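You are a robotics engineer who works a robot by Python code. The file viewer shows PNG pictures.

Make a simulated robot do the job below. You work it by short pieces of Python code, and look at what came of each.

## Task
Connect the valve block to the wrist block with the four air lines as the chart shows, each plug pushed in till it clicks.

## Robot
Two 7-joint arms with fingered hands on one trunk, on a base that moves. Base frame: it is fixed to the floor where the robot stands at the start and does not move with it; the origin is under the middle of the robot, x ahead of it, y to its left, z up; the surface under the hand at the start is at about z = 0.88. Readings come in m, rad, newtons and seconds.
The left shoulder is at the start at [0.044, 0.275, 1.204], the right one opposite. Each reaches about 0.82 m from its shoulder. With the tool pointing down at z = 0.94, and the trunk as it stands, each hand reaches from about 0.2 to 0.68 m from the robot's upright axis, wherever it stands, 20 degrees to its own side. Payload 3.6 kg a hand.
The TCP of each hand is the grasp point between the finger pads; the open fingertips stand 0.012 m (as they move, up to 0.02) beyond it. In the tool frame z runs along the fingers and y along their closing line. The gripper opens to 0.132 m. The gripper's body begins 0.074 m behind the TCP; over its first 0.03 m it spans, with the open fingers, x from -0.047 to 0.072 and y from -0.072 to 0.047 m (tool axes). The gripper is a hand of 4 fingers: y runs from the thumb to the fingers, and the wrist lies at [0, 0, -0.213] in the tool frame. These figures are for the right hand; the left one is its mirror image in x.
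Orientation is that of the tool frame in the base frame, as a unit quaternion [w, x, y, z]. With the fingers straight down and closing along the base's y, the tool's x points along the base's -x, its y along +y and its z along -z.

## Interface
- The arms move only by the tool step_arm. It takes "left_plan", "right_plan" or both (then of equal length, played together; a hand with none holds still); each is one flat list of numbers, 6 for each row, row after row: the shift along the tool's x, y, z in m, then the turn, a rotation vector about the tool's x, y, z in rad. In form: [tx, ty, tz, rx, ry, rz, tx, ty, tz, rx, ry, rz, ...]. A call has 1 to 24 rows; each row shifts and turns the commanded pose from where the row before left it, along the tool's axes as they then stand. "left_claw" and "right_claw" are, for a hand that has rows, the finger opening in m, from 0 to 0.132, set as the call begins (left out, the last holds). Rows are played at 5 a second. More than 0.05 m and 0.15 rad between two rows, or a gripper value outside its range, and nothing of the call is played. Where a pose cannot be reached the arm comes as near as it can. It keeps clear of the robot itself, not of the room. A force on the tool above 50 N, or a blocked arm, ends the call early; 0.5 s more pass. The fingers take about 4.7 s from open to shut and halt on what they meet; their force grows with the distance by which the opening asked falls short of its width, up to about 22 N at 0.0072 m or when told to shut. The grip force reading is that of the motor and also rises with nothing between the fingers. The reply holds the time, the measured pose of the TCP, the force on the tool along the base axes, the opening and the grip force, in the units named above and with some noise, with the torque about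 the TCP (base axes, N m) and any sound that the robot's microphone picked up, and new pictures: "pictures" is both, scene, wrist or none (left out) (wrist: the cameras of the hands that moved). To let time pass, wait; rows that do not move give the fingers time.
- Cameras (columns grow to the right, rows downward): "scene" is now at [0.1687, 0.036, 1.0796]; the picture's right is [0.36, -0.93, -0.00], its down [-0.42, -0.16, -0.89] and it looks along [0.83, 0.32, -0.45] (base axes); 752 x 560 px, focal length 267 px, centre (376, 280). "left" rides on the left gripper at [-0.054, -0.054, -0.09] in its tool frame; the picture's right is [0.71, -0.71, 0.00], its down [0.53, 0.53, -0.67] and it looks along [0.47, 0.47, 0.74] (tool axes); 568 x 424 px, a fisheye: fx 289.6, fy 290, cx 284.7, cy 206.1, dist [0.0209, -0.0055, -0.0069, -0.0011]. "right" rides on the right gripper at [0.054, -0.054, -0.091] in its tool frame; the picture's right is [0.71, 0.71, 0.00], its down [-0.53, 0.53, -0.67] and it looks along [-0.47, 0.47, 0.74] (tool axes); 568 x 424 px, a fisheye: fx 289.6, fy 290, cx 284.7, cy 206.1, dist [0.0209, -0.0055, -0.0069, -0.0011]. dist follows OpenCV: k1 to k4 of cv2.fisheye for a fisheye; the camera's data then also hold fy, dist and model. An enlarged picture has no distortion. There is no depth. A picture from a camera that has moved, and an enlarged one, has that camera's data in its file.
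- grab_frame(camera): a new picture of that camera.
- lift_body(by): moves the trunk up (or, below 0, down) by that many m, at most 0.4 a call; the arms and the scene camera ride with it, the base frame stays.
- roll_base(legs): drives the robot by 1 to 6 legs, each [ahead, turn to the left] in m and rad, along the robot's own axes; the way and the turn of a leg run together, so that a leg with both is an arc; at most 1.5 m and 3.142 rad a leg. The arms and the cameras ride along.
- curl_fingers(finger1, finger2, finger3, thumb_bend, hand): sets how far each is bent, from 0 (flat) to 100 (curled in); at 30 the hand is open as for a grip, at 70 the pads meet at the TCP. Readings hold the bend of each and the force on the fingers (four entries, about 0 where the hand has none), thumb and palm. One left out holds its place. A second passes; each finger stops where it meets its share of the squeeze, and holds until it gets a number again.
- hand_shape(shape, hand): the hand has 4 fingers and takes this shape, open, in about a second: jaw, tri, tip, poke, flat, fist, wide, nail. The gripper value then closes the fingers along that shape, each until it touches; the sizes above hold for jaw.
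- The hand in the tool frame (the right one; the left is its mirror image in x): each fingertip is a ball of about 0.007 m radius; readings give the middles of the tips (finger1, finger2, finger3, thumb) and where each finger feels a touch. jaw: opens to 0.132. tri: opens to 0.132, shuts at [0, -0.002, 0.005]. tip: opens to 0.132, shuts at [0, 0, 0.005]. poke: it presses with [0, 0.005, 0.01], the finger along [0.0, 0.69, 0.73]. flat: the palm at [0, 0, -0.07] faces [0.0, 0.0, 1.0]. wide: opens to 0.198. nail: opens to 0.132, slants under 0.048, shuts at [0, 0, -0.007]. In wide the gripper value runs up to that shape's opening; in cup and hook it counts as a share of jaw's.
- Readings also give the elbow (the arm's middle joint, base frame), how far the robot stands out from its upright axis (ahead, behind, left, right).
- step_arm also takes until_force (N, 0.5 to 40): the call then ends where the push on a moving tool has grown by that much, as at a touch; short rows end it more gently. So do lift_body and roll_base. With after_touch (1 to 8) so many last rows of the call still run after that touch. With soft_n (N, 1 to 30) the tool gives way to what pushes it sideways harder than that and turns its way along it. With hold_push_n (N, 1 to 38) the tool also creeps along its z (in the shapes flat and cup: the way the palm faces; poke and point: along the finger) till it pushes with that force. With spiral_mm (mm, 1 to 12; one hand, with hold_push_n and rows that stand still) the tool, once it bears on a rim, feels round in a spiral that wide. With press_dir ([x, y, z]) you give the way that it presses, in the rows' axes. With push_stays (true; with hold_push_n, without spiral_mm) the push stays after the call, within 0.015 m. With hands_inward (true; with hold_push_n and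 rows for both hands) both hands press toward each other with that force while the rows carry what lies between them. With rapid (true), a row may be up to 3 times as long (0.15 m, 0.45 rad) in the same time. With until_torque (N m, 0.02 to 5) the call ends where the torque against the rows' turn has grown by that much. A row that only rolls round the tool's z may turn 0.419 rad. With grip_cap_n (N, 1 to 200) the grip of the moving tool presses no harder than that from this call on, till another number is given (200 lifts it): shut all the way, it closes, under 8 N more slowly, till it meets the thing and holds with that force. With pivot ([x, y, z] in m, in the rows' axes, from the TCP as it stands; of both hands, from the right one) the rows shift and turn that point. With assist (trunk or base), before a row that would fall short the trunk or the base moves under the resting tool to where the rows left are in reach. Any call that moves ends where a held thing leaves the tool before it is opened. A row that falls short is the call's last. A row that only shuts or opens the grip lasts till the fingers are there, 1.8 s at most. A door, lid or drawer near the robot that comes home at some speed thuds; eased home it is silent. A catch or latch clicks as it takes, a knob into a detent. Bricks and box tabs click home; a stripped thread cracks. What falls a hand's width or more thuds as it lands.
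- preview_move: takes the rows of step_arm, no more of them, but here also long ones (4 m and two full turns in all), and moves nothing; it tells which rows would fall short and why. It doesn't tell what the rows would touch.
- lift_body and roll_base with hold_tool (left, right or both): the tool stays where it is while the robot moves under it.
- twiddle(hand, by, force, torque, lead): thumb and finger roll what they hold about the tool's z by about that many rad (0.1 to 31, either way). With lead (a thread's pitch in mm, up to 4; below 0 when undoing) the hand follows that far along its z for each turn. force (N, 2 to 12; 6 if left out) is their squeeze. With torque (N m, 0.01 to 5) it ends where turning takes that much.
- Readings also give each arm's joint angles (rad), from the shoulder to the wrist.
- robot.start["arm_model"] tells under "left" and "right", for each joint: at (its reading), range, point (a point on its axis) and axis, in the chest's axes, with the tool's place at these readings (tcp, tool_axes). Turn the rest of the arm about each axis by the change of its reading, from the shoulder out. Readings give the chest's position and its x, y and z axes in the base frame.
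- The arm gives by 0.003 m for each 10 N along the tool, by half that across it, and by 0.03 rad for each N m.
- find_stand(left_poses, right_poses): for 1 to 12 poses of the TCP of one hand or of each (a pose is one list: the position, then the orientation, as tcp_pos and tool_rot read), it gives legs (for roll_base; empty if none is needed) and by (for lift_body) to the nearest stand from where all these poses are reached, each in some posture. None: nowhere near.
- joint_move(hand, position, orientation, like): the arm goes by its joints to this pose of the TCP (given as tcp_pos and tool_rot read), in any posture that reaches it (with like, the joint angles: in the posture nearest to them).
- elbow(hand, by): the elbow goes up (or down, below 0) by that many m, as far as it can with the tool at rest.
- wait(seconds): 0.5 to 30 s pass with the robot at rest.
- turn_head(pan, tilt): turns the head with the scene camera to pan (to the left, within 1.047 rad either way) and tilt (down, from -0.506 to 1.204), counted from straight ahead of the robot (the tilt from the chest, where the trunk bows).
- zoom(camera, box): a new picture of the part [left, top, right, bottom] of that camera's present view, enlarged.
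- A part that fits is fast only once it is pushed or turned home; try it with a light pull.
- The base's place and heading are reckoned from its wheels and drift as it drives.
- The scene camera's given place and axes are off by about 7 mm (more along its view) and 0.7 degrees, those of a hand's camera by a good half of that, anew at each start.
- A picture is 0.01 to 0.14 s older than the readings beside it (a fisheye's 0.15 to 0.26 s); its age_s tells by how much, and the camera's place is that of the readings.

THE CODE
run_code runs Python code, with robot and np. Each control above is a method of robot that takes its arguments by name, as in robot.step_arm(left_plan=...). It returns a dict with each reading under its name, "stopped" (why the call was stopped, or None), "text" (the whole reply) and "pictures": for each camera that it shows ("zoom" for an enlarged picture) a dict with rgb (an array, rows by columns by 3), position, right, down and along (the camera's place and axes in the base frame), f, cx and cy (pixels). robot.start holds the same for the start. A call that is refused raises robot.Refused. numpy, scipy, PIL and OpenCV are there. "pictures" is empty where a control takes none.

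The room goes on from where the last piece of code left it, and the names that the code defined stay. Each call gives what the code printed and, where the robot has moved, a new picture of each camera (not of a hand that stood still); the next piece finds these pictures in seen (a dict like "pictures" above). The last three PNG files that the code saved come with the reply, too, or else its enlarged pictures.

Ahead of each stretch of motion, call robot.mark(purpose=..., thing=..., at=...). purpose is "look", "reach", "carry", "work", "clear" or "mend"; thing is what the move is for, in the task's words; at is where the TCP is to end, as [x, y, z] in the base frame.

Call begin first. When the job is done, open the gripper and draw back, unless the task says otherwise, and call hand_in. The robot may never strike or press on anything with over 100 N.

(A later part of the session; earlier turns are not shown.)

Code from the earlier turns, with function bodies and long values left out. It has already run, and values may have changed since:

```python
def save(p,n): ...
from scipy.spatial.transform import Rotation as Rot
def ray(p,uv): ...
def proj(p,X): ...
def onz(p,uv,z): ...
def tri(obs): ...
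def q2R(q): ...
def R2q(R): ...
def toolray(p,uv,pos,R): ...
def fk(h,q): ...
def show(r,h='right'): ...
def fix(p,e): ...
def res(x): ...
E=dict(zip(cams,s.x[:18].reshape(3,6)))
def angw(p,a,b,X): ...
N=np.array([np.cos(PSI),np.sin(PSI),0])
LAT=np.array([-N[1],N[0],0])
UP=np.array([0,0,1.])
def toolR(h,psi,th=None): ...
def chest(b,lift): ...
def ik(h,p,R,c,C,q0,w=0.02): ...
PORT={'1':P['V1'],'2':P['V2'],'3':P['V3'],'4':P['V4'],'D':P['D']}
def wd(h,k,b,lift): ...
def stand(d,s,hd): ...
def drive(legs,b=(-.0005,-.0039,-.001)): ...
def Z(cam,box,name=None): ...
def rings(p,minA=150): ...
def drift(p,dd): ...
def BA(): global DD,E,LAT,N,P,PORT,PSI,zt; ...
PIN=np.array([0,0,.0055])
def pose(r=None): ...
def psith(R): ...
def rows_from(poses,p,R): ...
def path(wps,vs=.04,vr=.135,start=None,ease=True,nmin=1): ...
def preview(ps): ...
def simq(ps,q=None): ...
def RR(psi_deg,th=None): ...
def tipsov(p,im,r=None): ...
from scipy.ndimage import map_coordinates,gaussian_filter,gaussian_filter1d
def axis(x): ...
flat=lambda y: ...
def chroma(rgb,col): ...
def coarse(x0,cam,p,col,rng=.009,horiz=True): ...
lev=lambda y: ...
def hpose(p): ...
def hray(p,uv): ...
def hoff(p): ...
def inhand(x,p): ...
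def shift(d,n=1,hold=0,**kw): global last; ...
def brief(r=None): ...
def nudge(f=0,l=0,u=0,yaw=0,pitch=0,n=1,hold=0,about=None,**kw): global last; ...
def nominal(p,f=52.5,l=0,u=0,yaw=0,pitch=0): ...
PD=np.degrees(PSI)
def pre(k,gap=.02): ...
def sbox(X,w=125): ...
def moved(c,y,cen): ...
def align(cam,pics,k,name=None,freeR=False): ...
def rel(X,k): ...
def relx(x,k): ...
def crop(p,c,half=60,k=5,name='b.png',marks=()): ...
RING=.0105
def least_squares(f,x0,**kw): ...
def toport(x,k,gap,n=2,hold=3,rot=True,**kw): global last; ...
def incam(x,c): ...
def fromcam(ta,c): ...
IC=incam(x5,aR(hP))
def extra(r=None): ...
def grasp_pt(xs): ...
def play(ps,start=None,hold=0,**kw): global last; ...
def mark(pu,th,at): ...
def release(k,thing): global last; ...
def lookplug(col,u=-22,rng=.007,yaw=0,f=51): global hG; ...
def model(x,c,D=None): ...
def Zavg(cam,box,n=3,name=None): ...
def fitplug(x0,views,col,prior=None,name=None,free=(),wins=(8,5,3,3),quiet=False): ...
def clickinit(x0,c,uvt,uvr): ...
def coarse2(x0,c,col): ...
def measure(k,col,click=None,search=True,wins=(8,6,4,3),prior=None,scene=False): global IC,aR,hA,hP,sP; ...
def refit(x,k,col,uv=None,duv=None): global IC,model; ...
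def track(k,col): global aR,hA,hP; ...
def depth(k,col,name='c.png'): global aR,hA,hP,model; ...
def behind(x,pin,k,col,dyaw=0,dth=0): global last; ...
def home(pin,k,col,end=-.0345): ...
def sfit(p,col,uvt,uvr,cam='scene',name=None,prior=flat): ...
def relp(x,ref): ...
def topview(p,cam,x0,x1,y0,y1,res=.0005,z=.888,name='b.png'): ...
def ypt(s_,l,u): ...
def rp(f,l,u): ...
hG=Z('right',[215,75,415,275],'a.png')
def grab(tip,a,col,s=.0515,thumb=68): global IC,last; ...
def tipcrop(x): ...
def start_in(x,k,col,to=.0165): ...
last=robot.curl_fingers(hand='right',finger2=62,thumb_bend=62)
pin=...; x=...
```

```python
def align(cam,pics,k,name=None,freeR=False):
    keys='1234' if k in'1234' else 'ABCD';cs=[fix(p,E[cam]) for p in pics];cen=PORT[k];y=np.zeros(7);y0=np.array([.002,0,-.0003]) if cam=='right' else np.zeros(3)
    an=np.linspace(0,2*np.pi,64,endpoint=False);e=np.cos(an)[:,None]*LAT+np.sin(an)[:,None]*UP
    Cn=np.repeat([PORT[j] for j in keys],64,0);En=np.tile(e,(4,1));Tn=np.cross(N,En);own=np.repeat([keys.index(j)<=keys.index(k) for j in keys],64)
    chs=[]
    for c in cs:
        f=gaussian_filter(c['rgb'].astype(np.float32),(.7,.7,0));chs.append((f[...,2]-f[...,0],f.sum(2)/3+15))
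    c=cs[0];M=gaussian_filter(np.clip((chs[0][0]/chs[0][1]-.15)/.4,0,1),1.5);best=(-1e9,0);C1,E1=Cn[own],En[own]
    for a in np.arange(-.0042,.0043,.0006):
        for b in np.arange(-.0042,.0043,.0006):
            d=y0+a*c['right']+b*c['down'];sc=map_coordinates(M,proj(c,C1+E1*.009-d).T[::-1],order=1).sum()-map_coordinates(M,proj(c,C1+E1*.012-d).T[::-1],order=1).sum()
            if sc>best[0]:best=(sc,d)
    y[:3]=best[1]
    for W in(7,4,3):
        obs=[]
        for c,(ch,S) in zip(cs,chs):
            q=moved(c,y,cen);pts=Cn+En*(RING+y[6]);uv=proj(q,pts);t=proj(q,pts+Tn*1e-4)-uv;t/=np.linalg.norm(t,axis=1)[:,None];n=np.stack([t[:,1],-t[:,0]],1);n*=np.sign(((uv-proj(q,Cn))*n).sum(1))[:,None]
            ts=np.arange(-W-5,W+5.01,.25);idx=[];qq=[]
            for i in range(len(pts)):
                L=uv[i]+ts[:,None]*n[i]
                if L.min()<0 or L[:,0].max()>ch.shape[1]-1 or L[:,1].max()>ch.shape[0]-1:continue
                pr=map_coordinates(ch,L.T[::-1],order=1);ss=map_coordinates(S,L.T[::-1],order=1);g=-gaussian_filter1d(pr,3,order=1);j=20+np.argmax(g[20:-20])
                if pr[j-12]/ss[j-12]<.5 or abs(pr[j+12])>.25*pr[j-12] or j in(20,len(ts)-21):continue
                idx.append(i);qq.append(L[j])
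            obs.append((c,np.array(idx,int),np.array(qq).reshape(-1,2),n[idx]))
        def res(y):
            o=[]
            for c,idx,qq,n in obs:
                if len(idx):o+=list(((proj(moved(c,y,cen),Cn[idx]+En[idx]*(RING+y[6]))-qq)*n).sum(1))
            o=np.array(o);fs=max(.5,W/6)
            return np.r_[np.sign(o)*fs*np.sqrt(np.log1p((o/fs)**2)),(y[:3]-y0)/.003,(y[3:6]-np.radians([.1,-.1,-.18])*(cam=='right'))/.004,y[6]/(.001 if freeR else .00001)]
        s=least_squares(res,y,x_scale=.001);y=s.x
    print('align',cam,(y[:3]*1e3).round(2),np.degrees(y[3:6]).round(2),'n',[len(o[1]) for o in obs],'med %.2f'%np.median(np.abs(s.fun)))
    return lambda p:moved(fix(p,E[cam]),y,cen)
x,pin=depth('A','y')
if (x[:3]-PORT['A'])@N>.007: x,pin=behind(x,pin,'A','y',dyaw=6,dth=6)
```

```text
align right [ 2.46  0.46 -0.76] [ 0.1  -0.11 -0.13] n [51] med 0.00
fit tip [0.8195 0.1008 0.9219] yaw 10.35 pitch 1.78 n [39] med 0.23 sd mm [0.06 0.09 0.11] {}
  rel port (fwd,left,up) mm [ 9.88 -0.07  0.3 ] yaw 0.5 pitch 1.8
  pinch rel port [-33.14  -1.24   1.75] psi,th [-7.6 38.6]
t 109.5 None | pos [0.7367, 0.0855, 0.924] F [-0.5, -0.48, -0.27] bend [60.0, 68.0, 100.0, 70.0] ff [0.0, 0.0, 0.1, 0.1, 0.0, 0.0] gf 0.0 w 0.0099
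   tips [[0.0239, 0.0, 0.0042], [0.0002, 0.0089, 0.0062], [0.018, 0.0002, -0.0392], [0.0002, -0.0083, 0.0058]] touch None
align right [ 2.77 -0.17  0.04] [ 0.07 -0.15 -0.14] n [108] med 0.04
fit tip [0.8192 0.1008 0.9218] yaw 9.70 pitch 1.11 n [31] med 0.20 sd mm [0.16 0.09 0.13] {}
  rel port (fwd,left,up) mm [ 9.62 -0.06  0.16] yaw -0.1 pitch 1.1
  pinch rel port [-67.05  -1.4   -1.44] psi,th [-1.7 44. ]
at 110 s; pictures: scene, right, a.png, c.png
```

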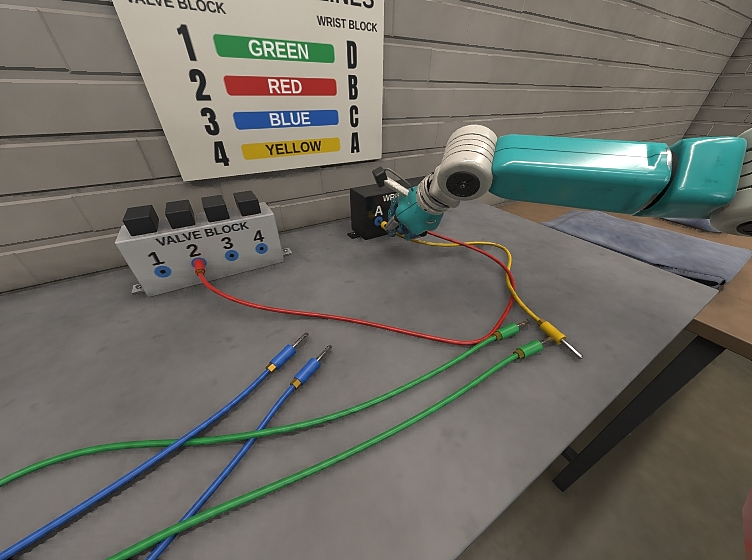

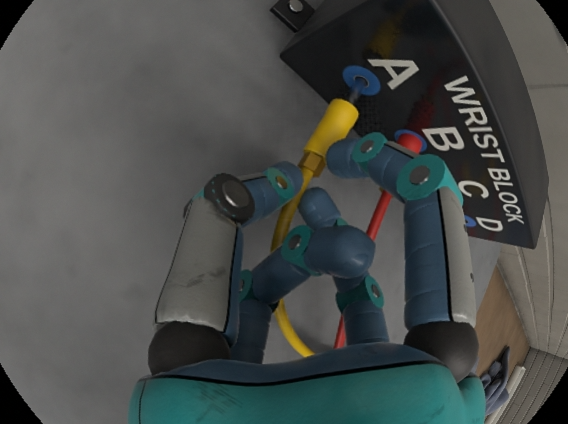

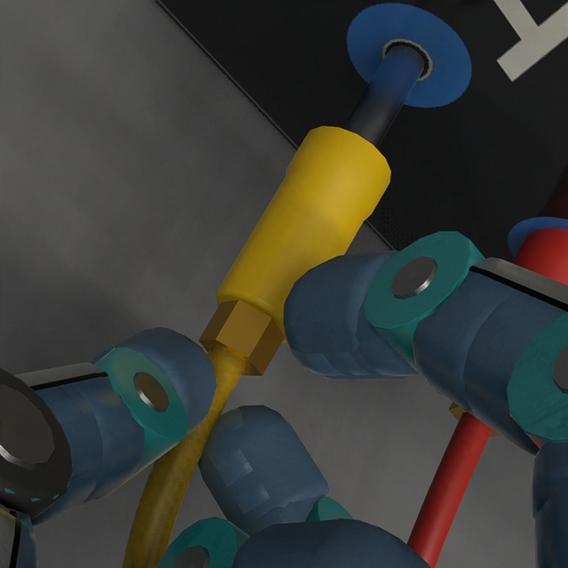

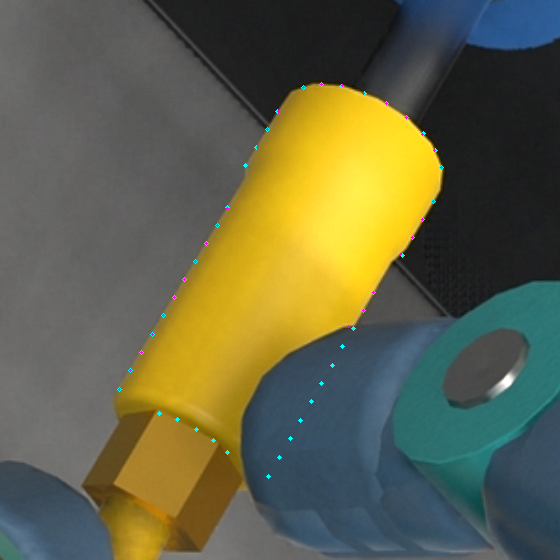

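```python
def home(pin,k,col,end=-.0345):
    d=PORT[k]+N*end-UP*.0005-pin;L=d@N;lat=d-N*L;p,R=pose();n=int(np.ceil(L/.0035))
    play([(p+lat*min(1,3*i/n)+N*L*i/n,R) for i in range(1,n+1)],hold=2,until_force=19);brief()
    return depth(k,col)
x,pin=home(pin,'A','y')
sy=Z('scene',[485,285,610,378],'b.png')
```

```text
>> stopped in row 10 (right hand): the force on the tool changed by as much as was asked; the commanded pose now lies on the row's line, as far along as the tool got
STOP stopped in row 10 (right hand): the force on the tool changed by as much as was asked; the commanded pose now lies on the row's line, as far along as the tool got
t 112.0 stopped in row 10 (right hand): the force on the tool changed by as much as was asked; the commanded pose now lies on the row's line, as far along as the tool got | pos [0.7522, 0.0884, 0.925] F [-6.1, -2.5, 2.9] bend [60.0, 70.0, 100.0, 69.0] ff [0.1, 0.6, 0.0, 0.0, 0.0, 0.1] gf 0.5 w 0.0098
   tips [[0.0239, 0.0, 0.0042], [0.0002, 0.0079, 0.0058], [0.018, 0.0002, -0.0392], [0.0003, -0.008, 0.0046]] touch [None, [0.0044, 0.0067, 0.0095], None, None]
align right [ 2.68 -0.11 -1.73] [ 0.09 -0.09 -0.13] n [55] med 0.02
fit tip [0.8291 0.1024 0.9219] yaw 9.31 pitch 1.12 n [30] med 0.11 sd mm [0.11 0.12 0.18] {}
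  rel port (fwd,left,up) mm [19.65 -0.16  0.31] yaw -0.5 pitch 1.1
  pinch rel port [-51.62   0.3   -2.16] psi,th [-1.8 43.6]
at 112 s; pictures: scene, right, a.png, c.png, b.png
```

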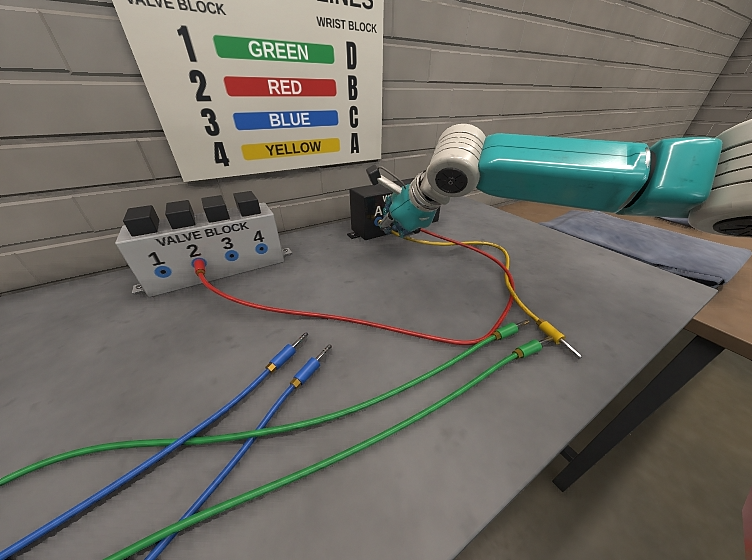

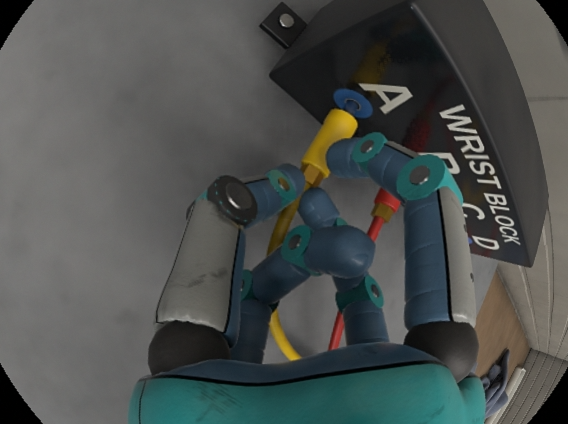

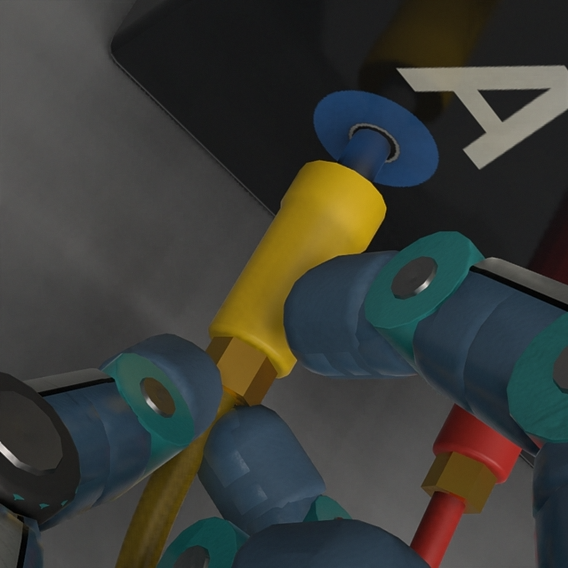

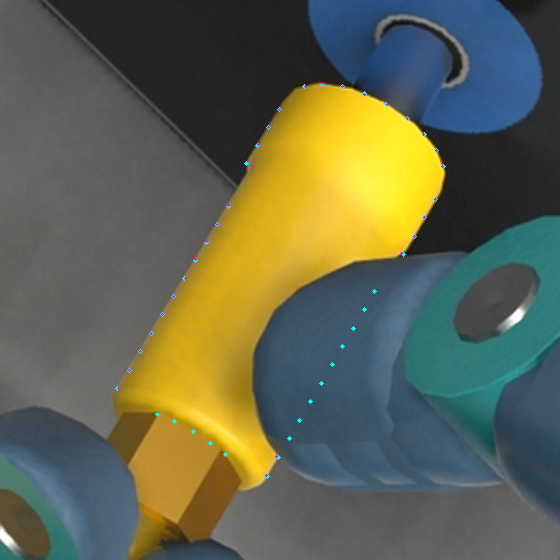

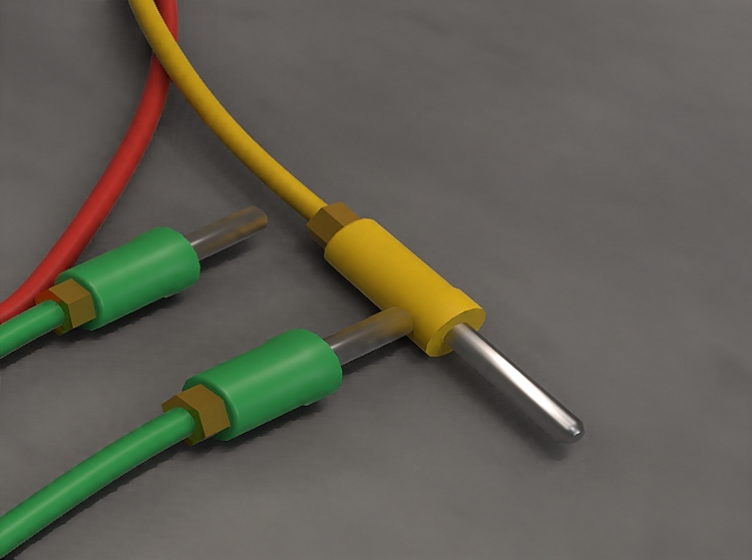

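```python
p,R=pose()
play([(p+(UP*.002-LAT*.0006)*min(1,i/2)+N*.0155*i/6,R) for i in range(1,7)],hold=2,until_force=22);brief()
x,pin=depth('A','y')
```

```text
>> heard: snap
t 113.8 None | pos [0.762, 0.091, 0.9264] F [-15.21, -4.43, 1.33] bend [60.0, 70.0, 100.0, 70.0] ff [0.1, 7.6, 0.0, 0.0, 1.5, 0.0] gf 4.6 w 0.0098
   tips [[0.0239, 0.0, 0.0042], [0.0003, 0.0067, 0.005], [0.018, 0.0002, -0.0392], [0.0002, -0.0066, 0.0054]] touch [None, [0.0026, 0.0061, 0.0099], None, [0.0033, -0.0042, 0.0089]]
   >> heard: snap
align right [ 2.64 -0.57 -0.91] [-0.   -0.11 -0.03] n [33] med 0.03
fit tip [0.8393 0.1039 0.9219] yaw 9.02 pitch 0.60 n [30] med 0.18 sd mm [0.08 0.15 0.25] {}
  rel port (fwd,left,up) mm [29.89 -0.41  0.27] yaw -0.8 pitch 0.6
  pinch rel port [-40.49  -0.26  -0.7 ] psi,th [-1.4 43.6]
at 114 s; pictures: scene, right, a.png, c.png
```

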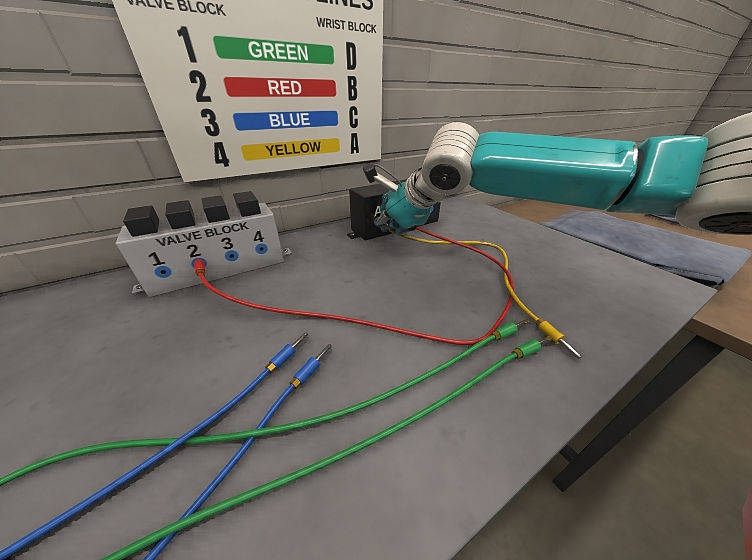

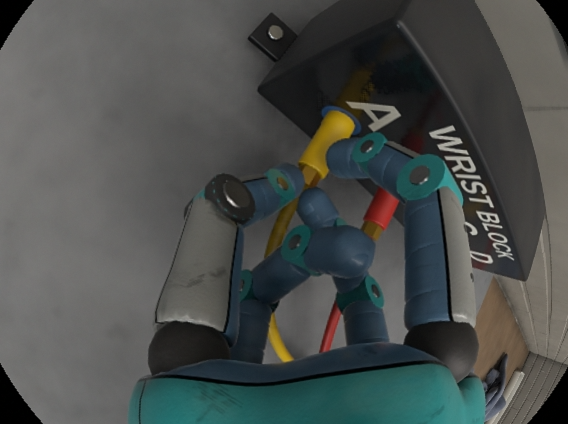

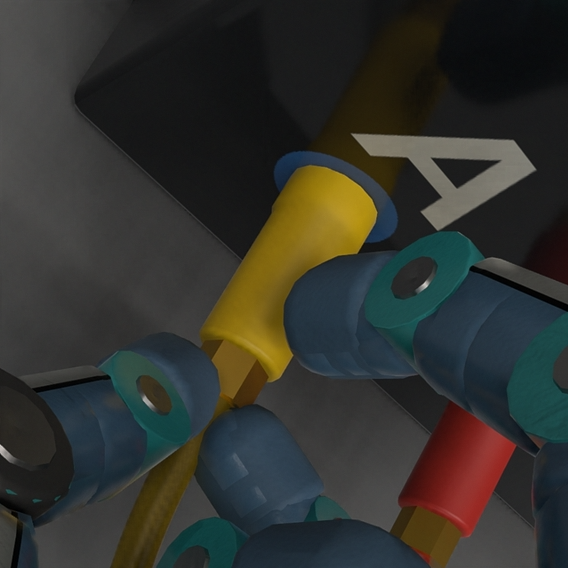

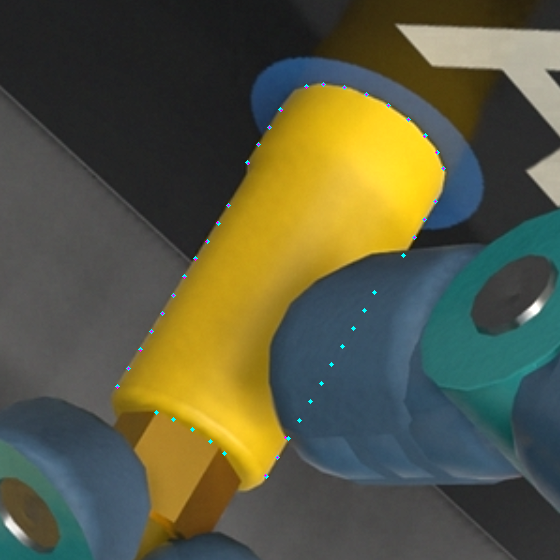

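```python
yf=sfit(sy,'y',(579,433),(345,238));gn=sfit(sy,'g',(408,318),(208,404));gf=sfit(sy,'g',(263,216),(80,298))
for nm,x in[('gn',gn),('gf',gf)]:print(nm,np.array(relp(x,yf)).tolist())
TH=np.radians(45)
gp,psi=grasp_pt(yf);psi%=360;print(gp,psi)
release('A','yellow plug in port A')
mark('reach','second yellow plug',gp)
b0=PORT['A']-N*.06
ps=path([(b0-N*.02+UP*.05,RR(PD+8,38)),([.60,.05,.985],RR(90,33)),(gp+UP*.05+[.025,0,0],RR(psi-12,42)),(gp+UP*.022,RR(psi))],vs=.04,vr=.145)
pv=preview(ps).split('\n')[0];print(len(ps),pv)
if pv.startswith('every'):
    play(ps,hold=2);brief();x,tip,a=lookplug('y')
```

```text
fit tip [ 0.3971 -0.0051  0.8901] yaw 175.09 pitch 0.58 n [57] med 0.14 sd mm [0.04 0.1  0.05] {}
fit tip [ 0.4337 -0.0007  0.8901] yaw -86.77 pitch 0.59 n [71] med 0.22 sd mm [0.05 0.06 0.05] {}
fit tip [0.4698 0.0037 0.8901] yaw -84.65 pitch 0.57 n [71] med 0.24 sd mm [0.07 0.06 0.05] {}
gn [[36.2, -7.5], [31.9, -37.2], [27.7, -66.9], [26.5, -74.8]]
gf [[71.8, -15.0], [66.4, -44.5], [61.1, -74.0], [59.7, -81.9]]
[ 0.4474 -0.0124  0.889 ] 175.08862980876236
t 115.4 None | pos [0.7559, 0.0911, 0.9256] F [0.6, -0.31, 0.4] bend [60.0, 61.0, 100.0, 61.0] ff [0.1, 0.1, 0.1, 0.0, 0.0, 0.1] gf 0.1 w 0.0169
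   tips [[0.0239, 0.0, 0.0042], [0.0003, 0.0208, 0.0048], [0.018, 0.0002, -0.0392], [-0.0002, -0.022, 0.0051]] touch None
22 every row is in reach
t 120.4 None | pos [0.4528, -0.012, 0.9156] F [0.07, 0.04, -0.03] bend [60.0, 61.0, 100.0, 61.0] ff [0.0, 0.0, 0.0, 0.0, 0.0, 0.0] gf 0.1 w 0.0169
   tips [[0.0239, 0.0, 0.0042], [0.0003, 0.0208, 0.0048], [0.018, 0.0002, -0.0392], [-0.0002, -0.022, 0.0051]] touch None
fit tip [ 0.3967 -0.0082  0.8899] yaw 177.70 pitch 0.56 n [54] med 0.16 sd mm [0.18 0.24 0.44] {}
in hand (fwd,left,up) mm: tip [ 51.8   2.  -21.9] at pinch [  0.   -0.4 -22.7] yaw 2.7 pitch 0.8
at 120 s; pictures: scene, right, a.png, c.png
```

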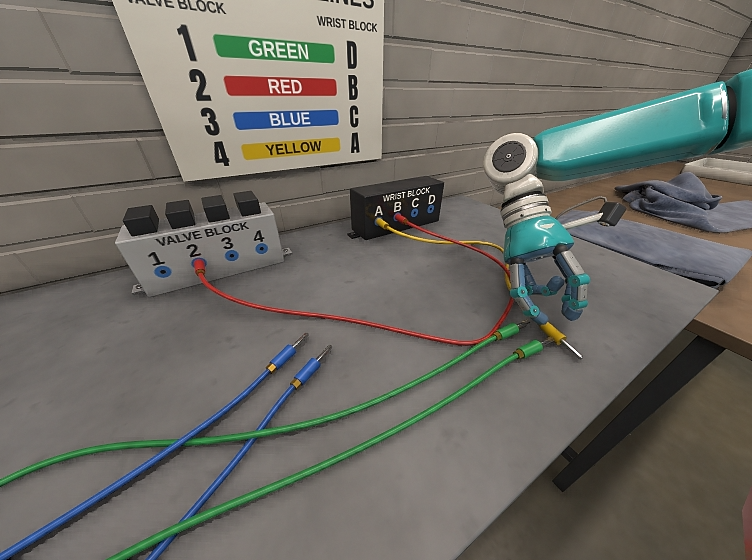

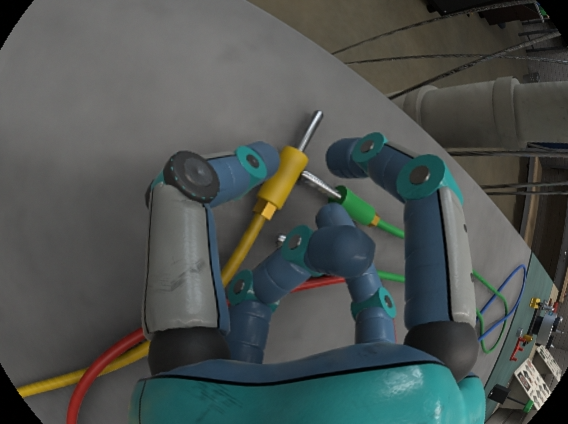

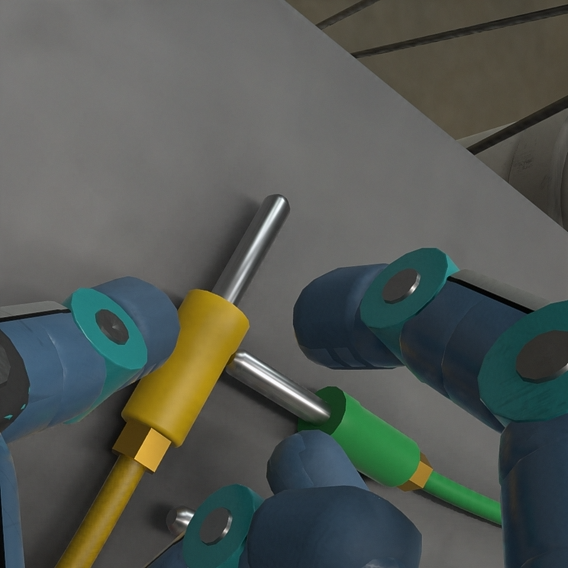

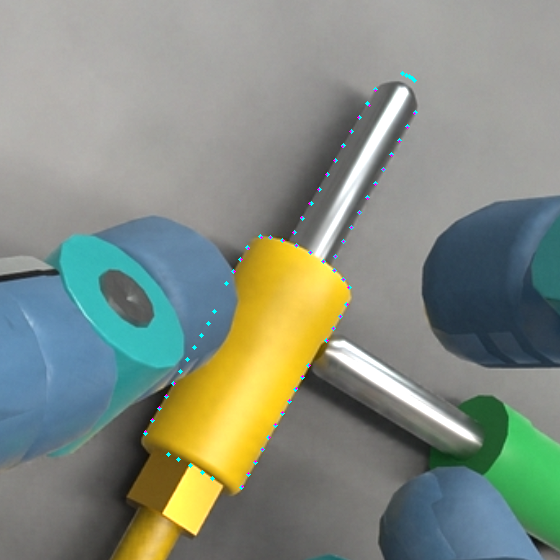

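```python
grab(tip,a,'y',s=.0505)
p,R=pose();g=p+R@PIN
ps=path([(g+UP*.04+[.006,.004,0],RR(172,43)),([.52,.11,.95],RR(125,38)),([.585,.24,.95],RR(75,36)),([.65,.32,.94],RR(32,38)),(pre('4',.012)+LAT*.001,RR(PD-7,42.5))],vs=.033,vr=.14)
print(len(ps),preview(ps).split('\n')[0]);simq(ps);
```

```text
down F [0.6, 0.0, -0.7] [0.0, 0.1, 0.0, 0.0, 0.0, 0.0]
t 123.7 None | pos [0.4506, -0.0126, 0.8932] F [-0.24, 0.13, -0.15] bend [60.0, 67.0, 100.0, 67.0] ff [0.0, 7.5, 0.0, 0.1, 6.9, 0.1] gf 7.0 w 0.0104
   tips [[0.0239, 0.0, 0.0042], [0.0001, 0.012, 0.0058], [0.018, 0.0002, -0.0392], [-0.0004, -0.0109, 0.0037]] touch [None, [-0.0017, 0.0076, 0.0049], None, [-0.0009, -0.0059, 0.0065]]
fit tip [ 0.3967 -0.013   0.8895] yaw 180.53 pitch 0.51 n [48] med 0.35 sd mm [0.18 0.2  0.36] {}
in hand (fwd,left,up) mm: tip [49.7  2.7 -1.1] at pinch [ 0.   0.2 -1.6] yaw 2.9 pitch 0.6
24 every row is in reach
0 [ 0.24  1.26 -0.69  1.71  1.74 -1.74 -0.8 ] e 0.000 0.000 m 0.27 [ 0.39 -0.18  1.18]
3 [ 0.22  1.37 -0.6   1.79  1.93 -1.55 -0.5 ] e 0.000 0.000 m 0.45 [ 0.39 -0.2   1.21]
6 [ 0.23  1.33 -0.56  1.84  1.95 -1.32 -0.09] e 0.000 0.000 m 0.67 [ 0.39 -0.19  1.2 ]
9 [ 0.27  1.27 -0.58  1.95  1.77 -1.05  0.43] e 0.000 0.000 m 0.56 [ 0.4  -0.18  1.19]
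12 [ 0.33  1.14 -0.62  2.05  1.35 -0.93  1.13] e 0.000 0.000 m 0.46 [ 0.41 -0.16  1.16]
15 [ 0.38  0.89 -0.62  2.07  0.85 -1.09  1.75] e 0.000 0.000 m 0.45 [ 0.42 -0.1   1.1 ]
18 [ 0.45  0.62 -0.64  1.97  0.43 -1.3   2.17] e 0.000 0.000 m 0.55 [ 0.43 -0.03  1.06]
21 [ 0.51  0.4  -0.66  1.76  0.08 -1.43  2.49] e 0.000 0.000 m 0.51 [0.43 0.04 1.04]
23 [ 0.54  0.3  -0.65  1.61 -0.08 -1.46  2.63] e 0.000 0.000 m 0.37 [0.43 0.07 1.03]
at 124 s; pictures: scene, right, a.png, c.png
```

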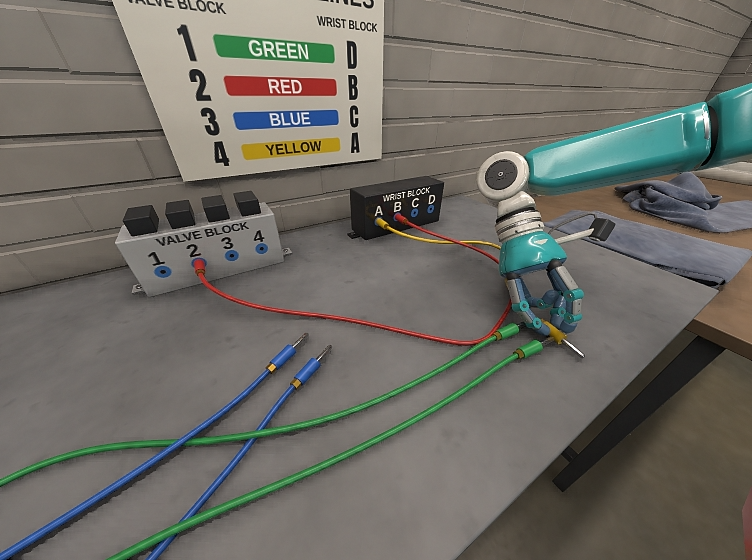

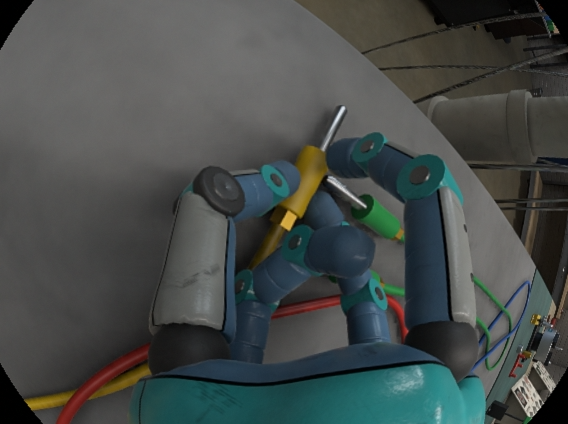

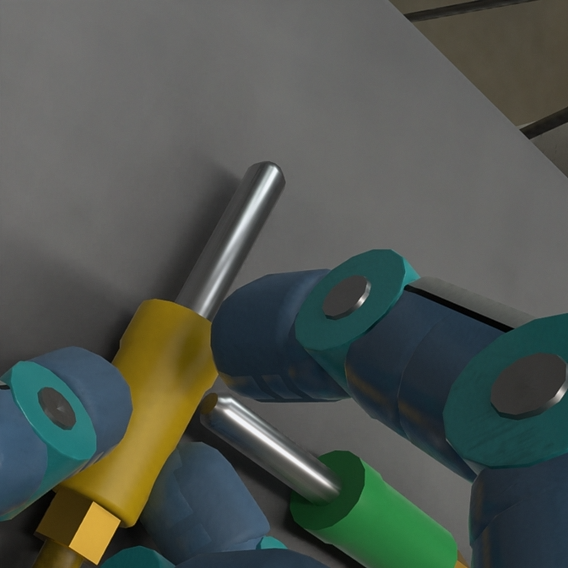

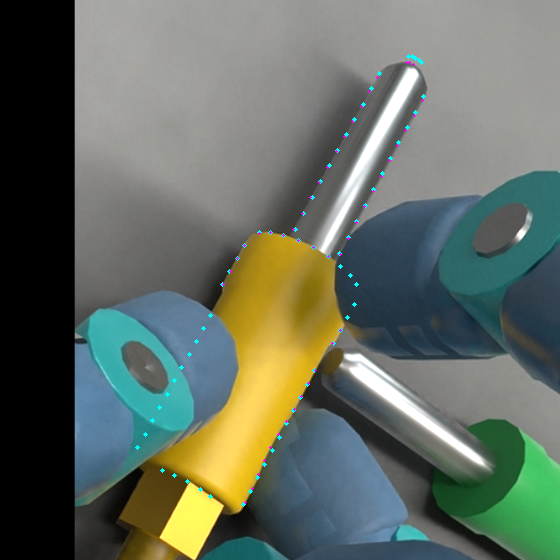

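```python
mark('carry','second yellow plug',pre('4',.012))
ps=path([(g+UP*.04+[.006,.004,0],RR(172,43)),([.52,.11,.95],RR(125,39)),([.585,.24,.95],RR(75,38)),([.65,.32,.94],RR(32,40)),(pre('4',.014)+UP*.002,RR(PD-6,45))],vs=.033,vr=.14)
play(ps,hold=3);brief();print(last['right_joint angles'],last['right_elbow'])
x=measure('4','y');tipcrop(x)
```

```text
>> stopped in row 6 (right hand): the held thing left the tool; the commanded pose is now the measured one
STOP stopped in row 6 (right hand): the held thing left the tool; the commanded pose is now the measured one
t 128.5 stopped in row 6 (right hand): the held thing left the tool; the commanded pose is now the measured one | pos [0.6383, 0.3118, 0.9465] F [0.0, -0.5, -0.3] bend [60.0, 74.0, 100.0, 68.0] ff [0.0, 0.1, 0.0, 0.0, 0.1, 0.0] gf 0.0 w 0.0105
   tips [[0.0239, 0.0, 0.0042], [0.0, 0.0008, -0.0005], [0.018, 0.0002, -0.0392], [0.0002, -0.0101, 0.0047]] touch None
[0.4, 0.599, -0.599, 1.986, 0.405, -1.288, 2.129] [0.413, -0.0286, 1.0467]
align right [-5.41  3.46 -0.16] [-0.4  -0.16  0.29] n [128] med 0.63
fit tip [0.6773 0.3458 0.9334] yaw 27.16 pitch -5.26 n [0] med 0.00 sd mm [10. 10. 10.] {}
  rel port (fwd,left,up) mm [-88.42  15.29  11.62] yaw 17.3 pitch -5.3
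in hand (fwd,left,up) mm: tip [50.6 -2.8 -4.2] at pinch [ 0.   7.1 -4.7] yaw -11.0 pitch 0.5
at 128 s; pictures: scene, right, a.png, c.png, b.png
```

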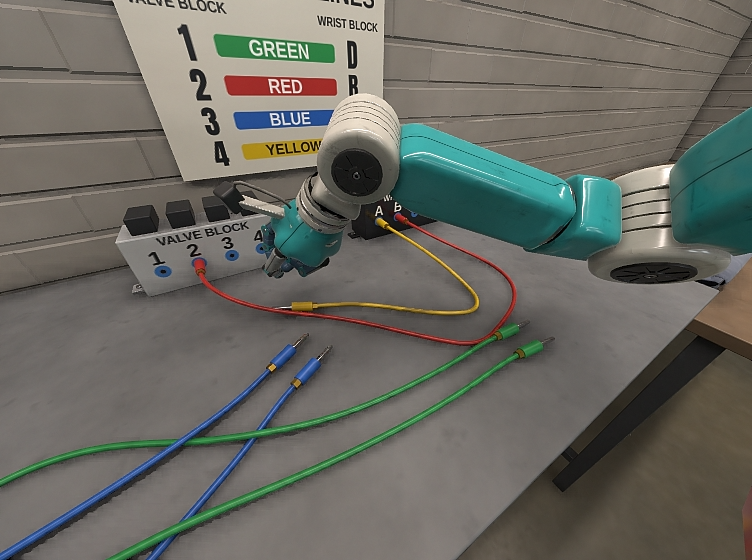

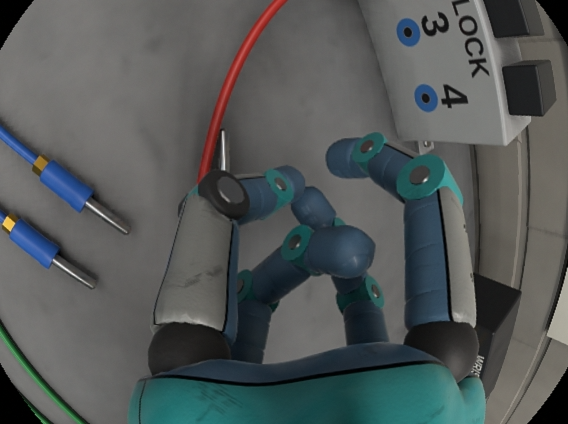

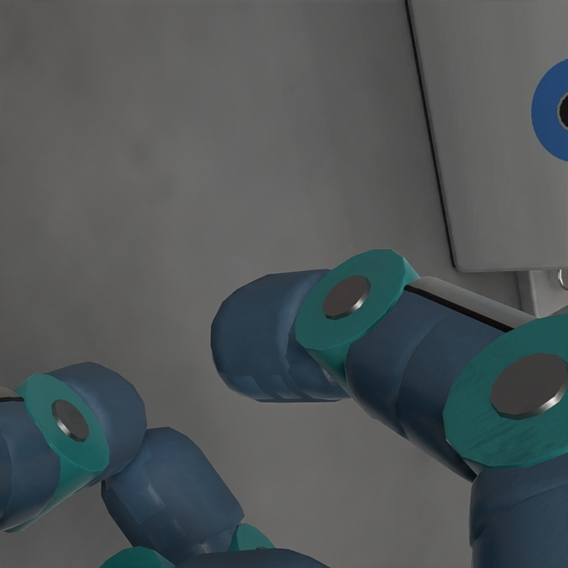

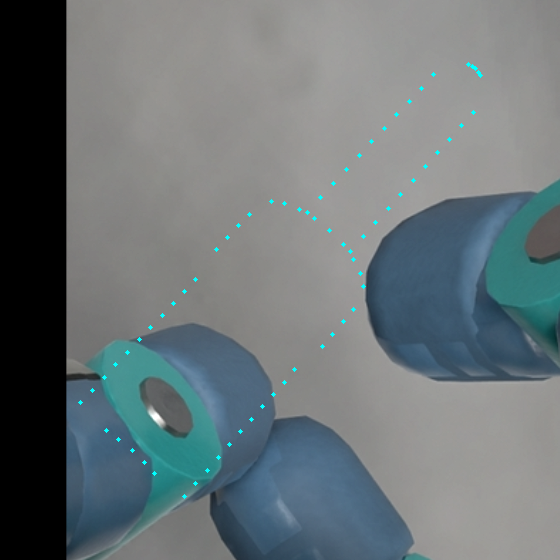

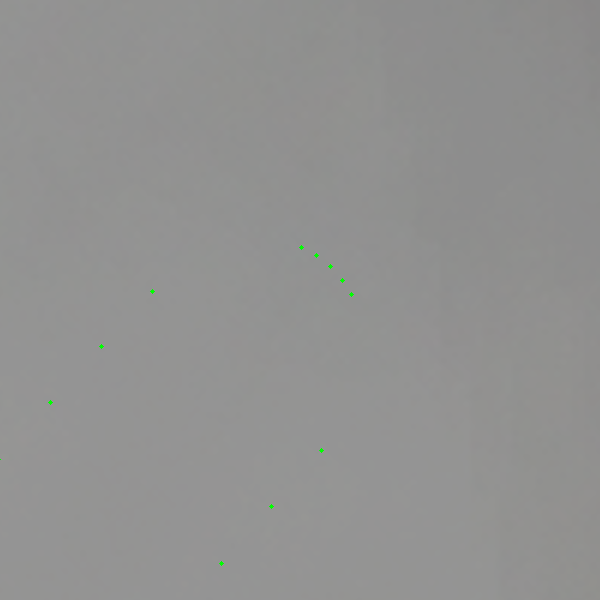

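```python
sy=Z('scene',[240,262,365,355],'a.png');sl=Z('scene',[150,160,560,465])
topview(sl,'scene',.38,.85,-.12,.55,.001,.886,'b.png')
```

```text
at 128 s; pictures: a.png, b.png
```

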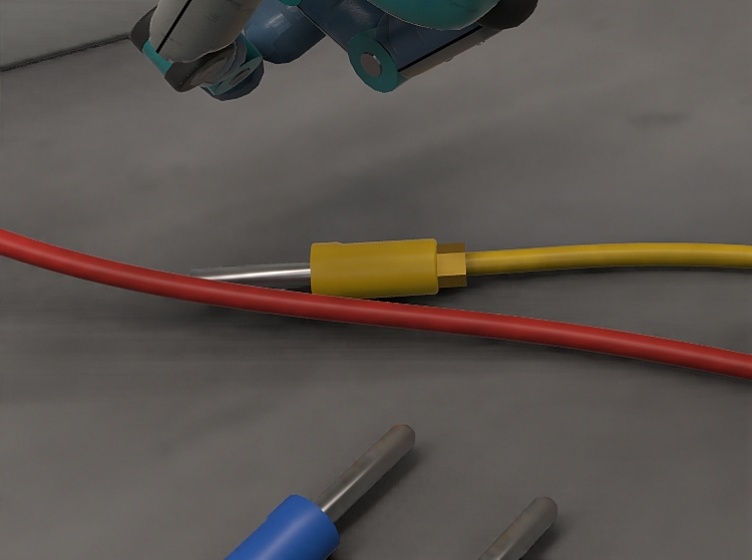

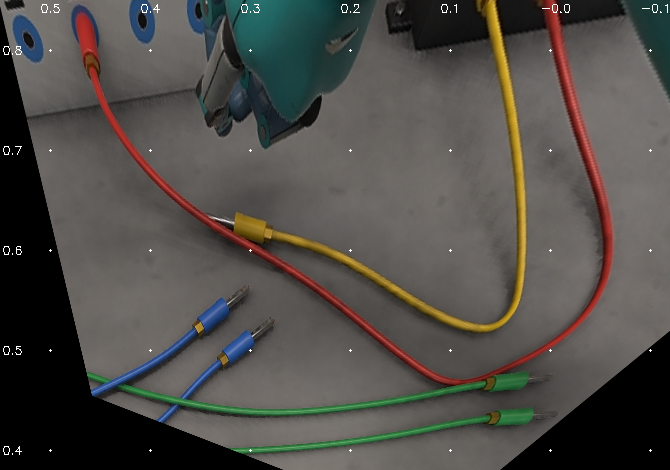

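```python
yf=sfit(sy,'y',(191,275),(436,267))
gp,psi=grasp_pt(yf);gp[:2]+=[.0,.002];print(gp,psi)
mark('mend','second yellow plug',gp)
last=robot.curl_fingers(hand='right',finger2=63,thumb_bend=64)
ps=path([(gp+UP*.026,RR(psi))],vs=.03,vr=.13)
play(ps,hold=2);brief();x,tip,a=lookplug('y',u=-26)
s_=Z('scene',[240,242,365,335],'b.png')
```

```text
fit tip [0.6281 0.3437 0.8901] yaw 75.39 pitch 0.57 n [57] med 0.23 sd mm [0.11 0.06 0.06] {}
[0.616  0.2943 0.889 ] 75.38971293725349
t 131.4 None | pos [0.6141, 0.2906, 0.9185] F [0.22, 0.45, 0.36] bend [60.0, 63.0, 100.0, 65.0] ff [0.1, 0.1, 0.0, 0.0, 0.0, 0.1] gf 0.0 w 0.0137
   tips [[0.0239, 0.0, 0.0042], [-0.0005, 0.019, 0.0052], [0.018, 0.0002, -0.0392], [0.0005, -0.0172, 0.0045]] touch None
fit tip [0.6217 0.3406 0.8961] yaw 77.59 pitch 0.64 n [49] med 0.22 sd mm [0.25 0.18 0.45] {}
in hand (fwd,left,up) mm: tip [ 46.1   6.4 -19.4] at pinch [  0.    4.8 -19.9] yaw 2.1 pitch 0.5
at 131 s; pictures: scene, right, a.png, c.png, b.png
```

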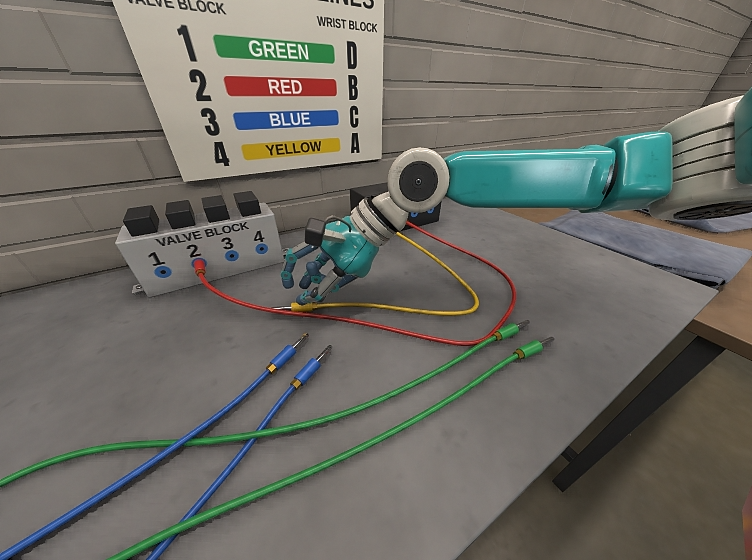

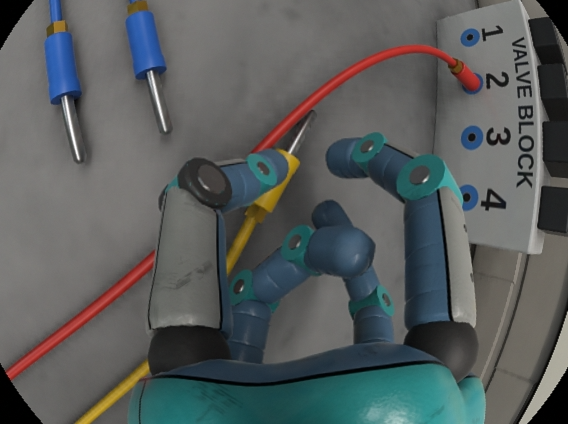

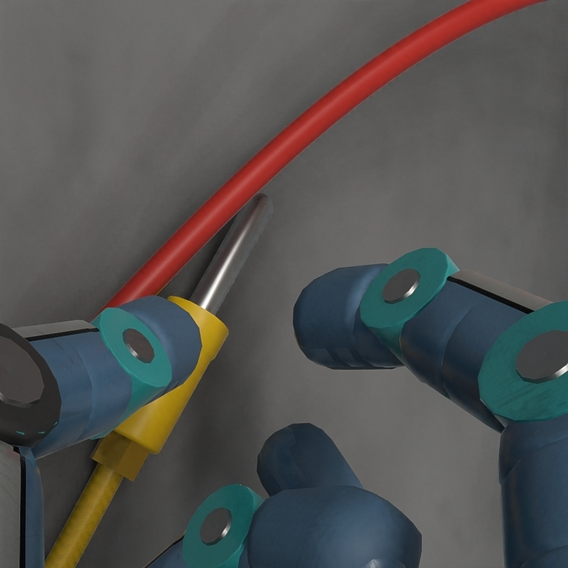

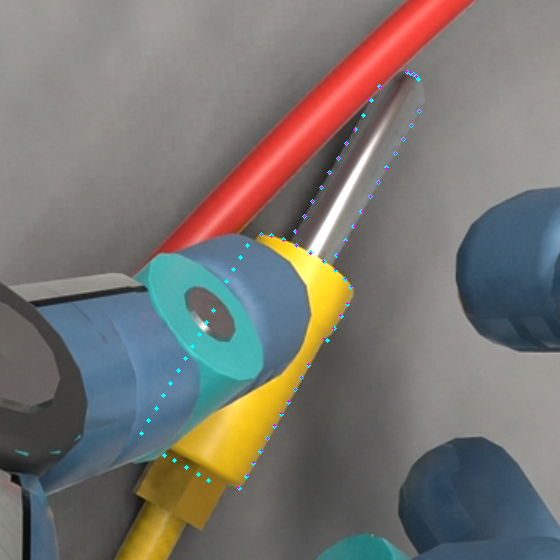

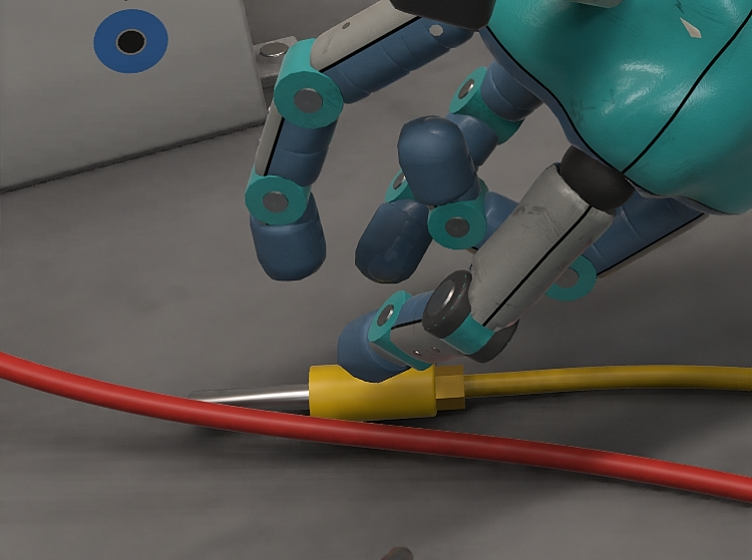

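```python
ontable=lambda y:[(y[2]-axis(y)[2]*.05-.8889)/.0001,(y[4]-.01)/.005]
x=sfit(hG,'y',(265,197),(131,437),'right',name='c.png',prior=ontable);tip,a=inhand(x,hG)
xs=sfit(sy,'y',(191,275),(436,267),prior=lev)
def curve(p,col,axis_=0):
    ch,S=chroma(p['rgb'],col);M=(ch/S>.9)&(p['rgb'][...,1]<.45*p['rgb'][...,0]);out=[]
    for u in range(0,M.shape[1],6):
        v=np.nonzero(M[:,u])[0]
        if 8<len(v)<60 and v[-1]-v[0]<60:out.append((u,(v[0]+v[-1])/2))
    return np.array(out)
cs_=fix(s_,E['scene']);cr=curve(s_,'r');hW=Z('right',[0,60,420,400]);ch_=fix(hW,E['right']);cr2=curve(hW,'r');A_=axis(x);L_=np.cross(UP,A_)
for uv in cr[::6]:
    best=None
    for z_ in np.arange(.884,.92,.0005):
        X=onz(cs_,uv,z_);u=proj(ch_,X)[0];e=abs(np.interp(u[0],cr2[:,0],cr2[:,1])-u[1])
        if best is None or e<best[0]:best=(e,X)
    d=best[1]-x[:3];print(round(-d@A_*1e3),round(d@L_*1e3),round((best[1][2]-.889)*1e3),end=' | ')
```

```text
fit tip [0.6252 0.3427 0.8895] yaw 78.13 pitch 0.64 n [48] med 0.28 sd mm [0.09 0.05 0.12] {}
in hand (fwd,left,up) mm: tip [ 49.    3.5 -26.1] at pinch [  0.    1.2 -26.5] yaw 2.6 pitch 0.5
fit tip [0.6306 0.3437 0.8881] yaw 75.35 pitch 0.58 n [56] med 0.18 sd mm [0.94 0.08 0.75] {}
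-55 -34 -5 | -45 -28 -5 | -35 -22 -5 | -25 -17 -5 | -16 -12 -5 | -6 -8 -5 | 3 -4 -5 | 12 -1 -5 | 21 2 -5 | 30 5 -5 | 39 8 -5 | 48 11 -5 | 57 14 -5 | 66 17 -5 | 74 19 -5 | 83 23 -5 | 92 26 -5 | 100 29 -5 | 109 32 -5 | 117 36 -5 | 126 40 -5 |
at 131 s; pictures: c.png
```

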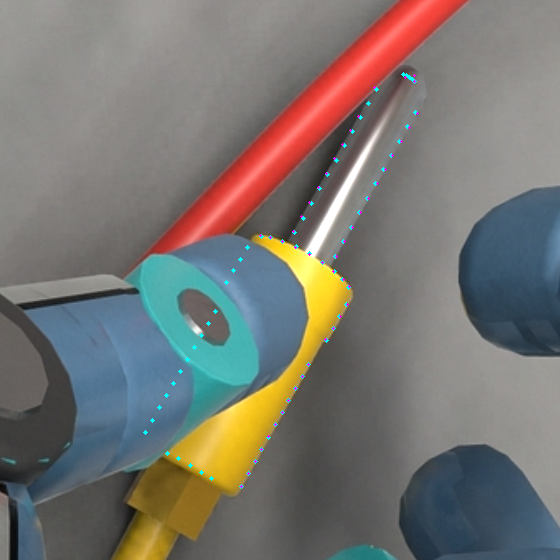

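```python
ch_=fix(hG,E['right']);pl=np.array([(20,425),(120,315),(230,200),(340,100),(480,12)])
for uv in[(100,394),(190,412),(310,428),(380,436),(440,443),(520,454)]:
    best=None
    for z_ in np.arange(.884,.93,.0005):
        X=onz(cs_,uv,z_)+[-.0015,-.001,0];u=proj(ch_,X)[0];e=abs(np.interp(u[0],pl[:,0],pl[:,1])-u[1])
        if best is None or e<best[0]:best=(e,X,u)
    d=best[1]-x[:3];print('s',round(-d@A_*1e3),'left',round(d@L_*1e3),'up',round((best[1][2]-.889)*1e3),best[0].round(1),best[2].round())
```

```text
s -19 left 2 up 9 0.8 [321. 117.]
s 2 left 7 up 5 1.0 [248. 183.]
s 30 left 13 up 1 0.6 [154. 278.]
s 46 left 16 up -1 1.2 [ 99. 339.]
s 60 left 19 up -3 0.2 [ 49. 392.]
s 81 left 45 up 14 0.1 [-120.  425.]
at 131 s; pictures: none, as the robot has not moved
```

```python
def slide_in(tip,a,s=.0505,back=.045,u=.0008,side=0.):
    at=tip-a*s;yaw=np.arctan2(a[1],a[0])
    p,R=pose();ps_,th_=psith(R);A=np.array([np.cos(ps_),np.sin(ps_),0]);L=np.cross(UP,A);c=p+R@PIN
    Q=Rot.from_rotvec(UP*yaw).as_matrix();g=c+A*at[0]+L*at[1]+UP*(at[2]+u);A2=Q@A;L2=Q@L
    ps=path([(g-A2*back*.9+L2*side+UP*.014,Q@R),(g-A2*back*.9+L2*side+UP*.001,Q@R),(g-A2*back*.6+L2*side*.7,Q@R),(g,Q@R)],vs=.012)
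    play(ps,hold=2);brief()
def close(col,s=.0505,thumb=68):
    global last,IC
    last=robot.curl_fingers(hand='right',finger2=74,thumb_bend=thumb)
    last=robot.wait(seconds=.7);brief()
    h=Z('right',[260,70,420,230],'a.png');c=fix(h,E['right'])
    x=fitplug(coarse2(nominal(h,s*1e3,-1,-1),c,col),[('right',h)],col,lev,name='c.png',wins=(10,6,4,3));inhand(x,h);IC=incam(x,c)
a=axis([0,0,0,np.radians(1.2),.01]);tip=np.array([.049,.0022,-.0261])
slide_in(tip,a)
x,tip,a=lookplug('y',u=-1,rng=.004);s_=Z('scene',[240,252,365,345],'b.png')
```

```text
t 133.9 None | pos [0.6136, 0.2884, 0.8943] F [-0.48, 0.23, -0.2] bend [60.0, 63.0, 100.0, 65.0] ff [0.1, 0.1, 0.0, 0.0, 0.1, 0.0] gf 0.1 w 0.0137
   tips [[0.0239, 0.0, 0.0042], [-0.0005, 0.019, 0.0052], [0.018, 0.0002, -0.0392], [0.0005, -0.0172, 0.0045]] touch None
fit tip [0.6245 0.3443 0.8891] yaw 78.42 pitch 0.79 n [57] med 0.32 sd mm [0.18 0.13 0.28] {}
in hand (fwd,left,up) mm: tip [51.6  2.5 -0.4] at pinch [ 0.   1.  -1.1] yaw 1.7 pitch 0.8
at 134 s; pictures: scene, right, a.png, c.png, b.png
```

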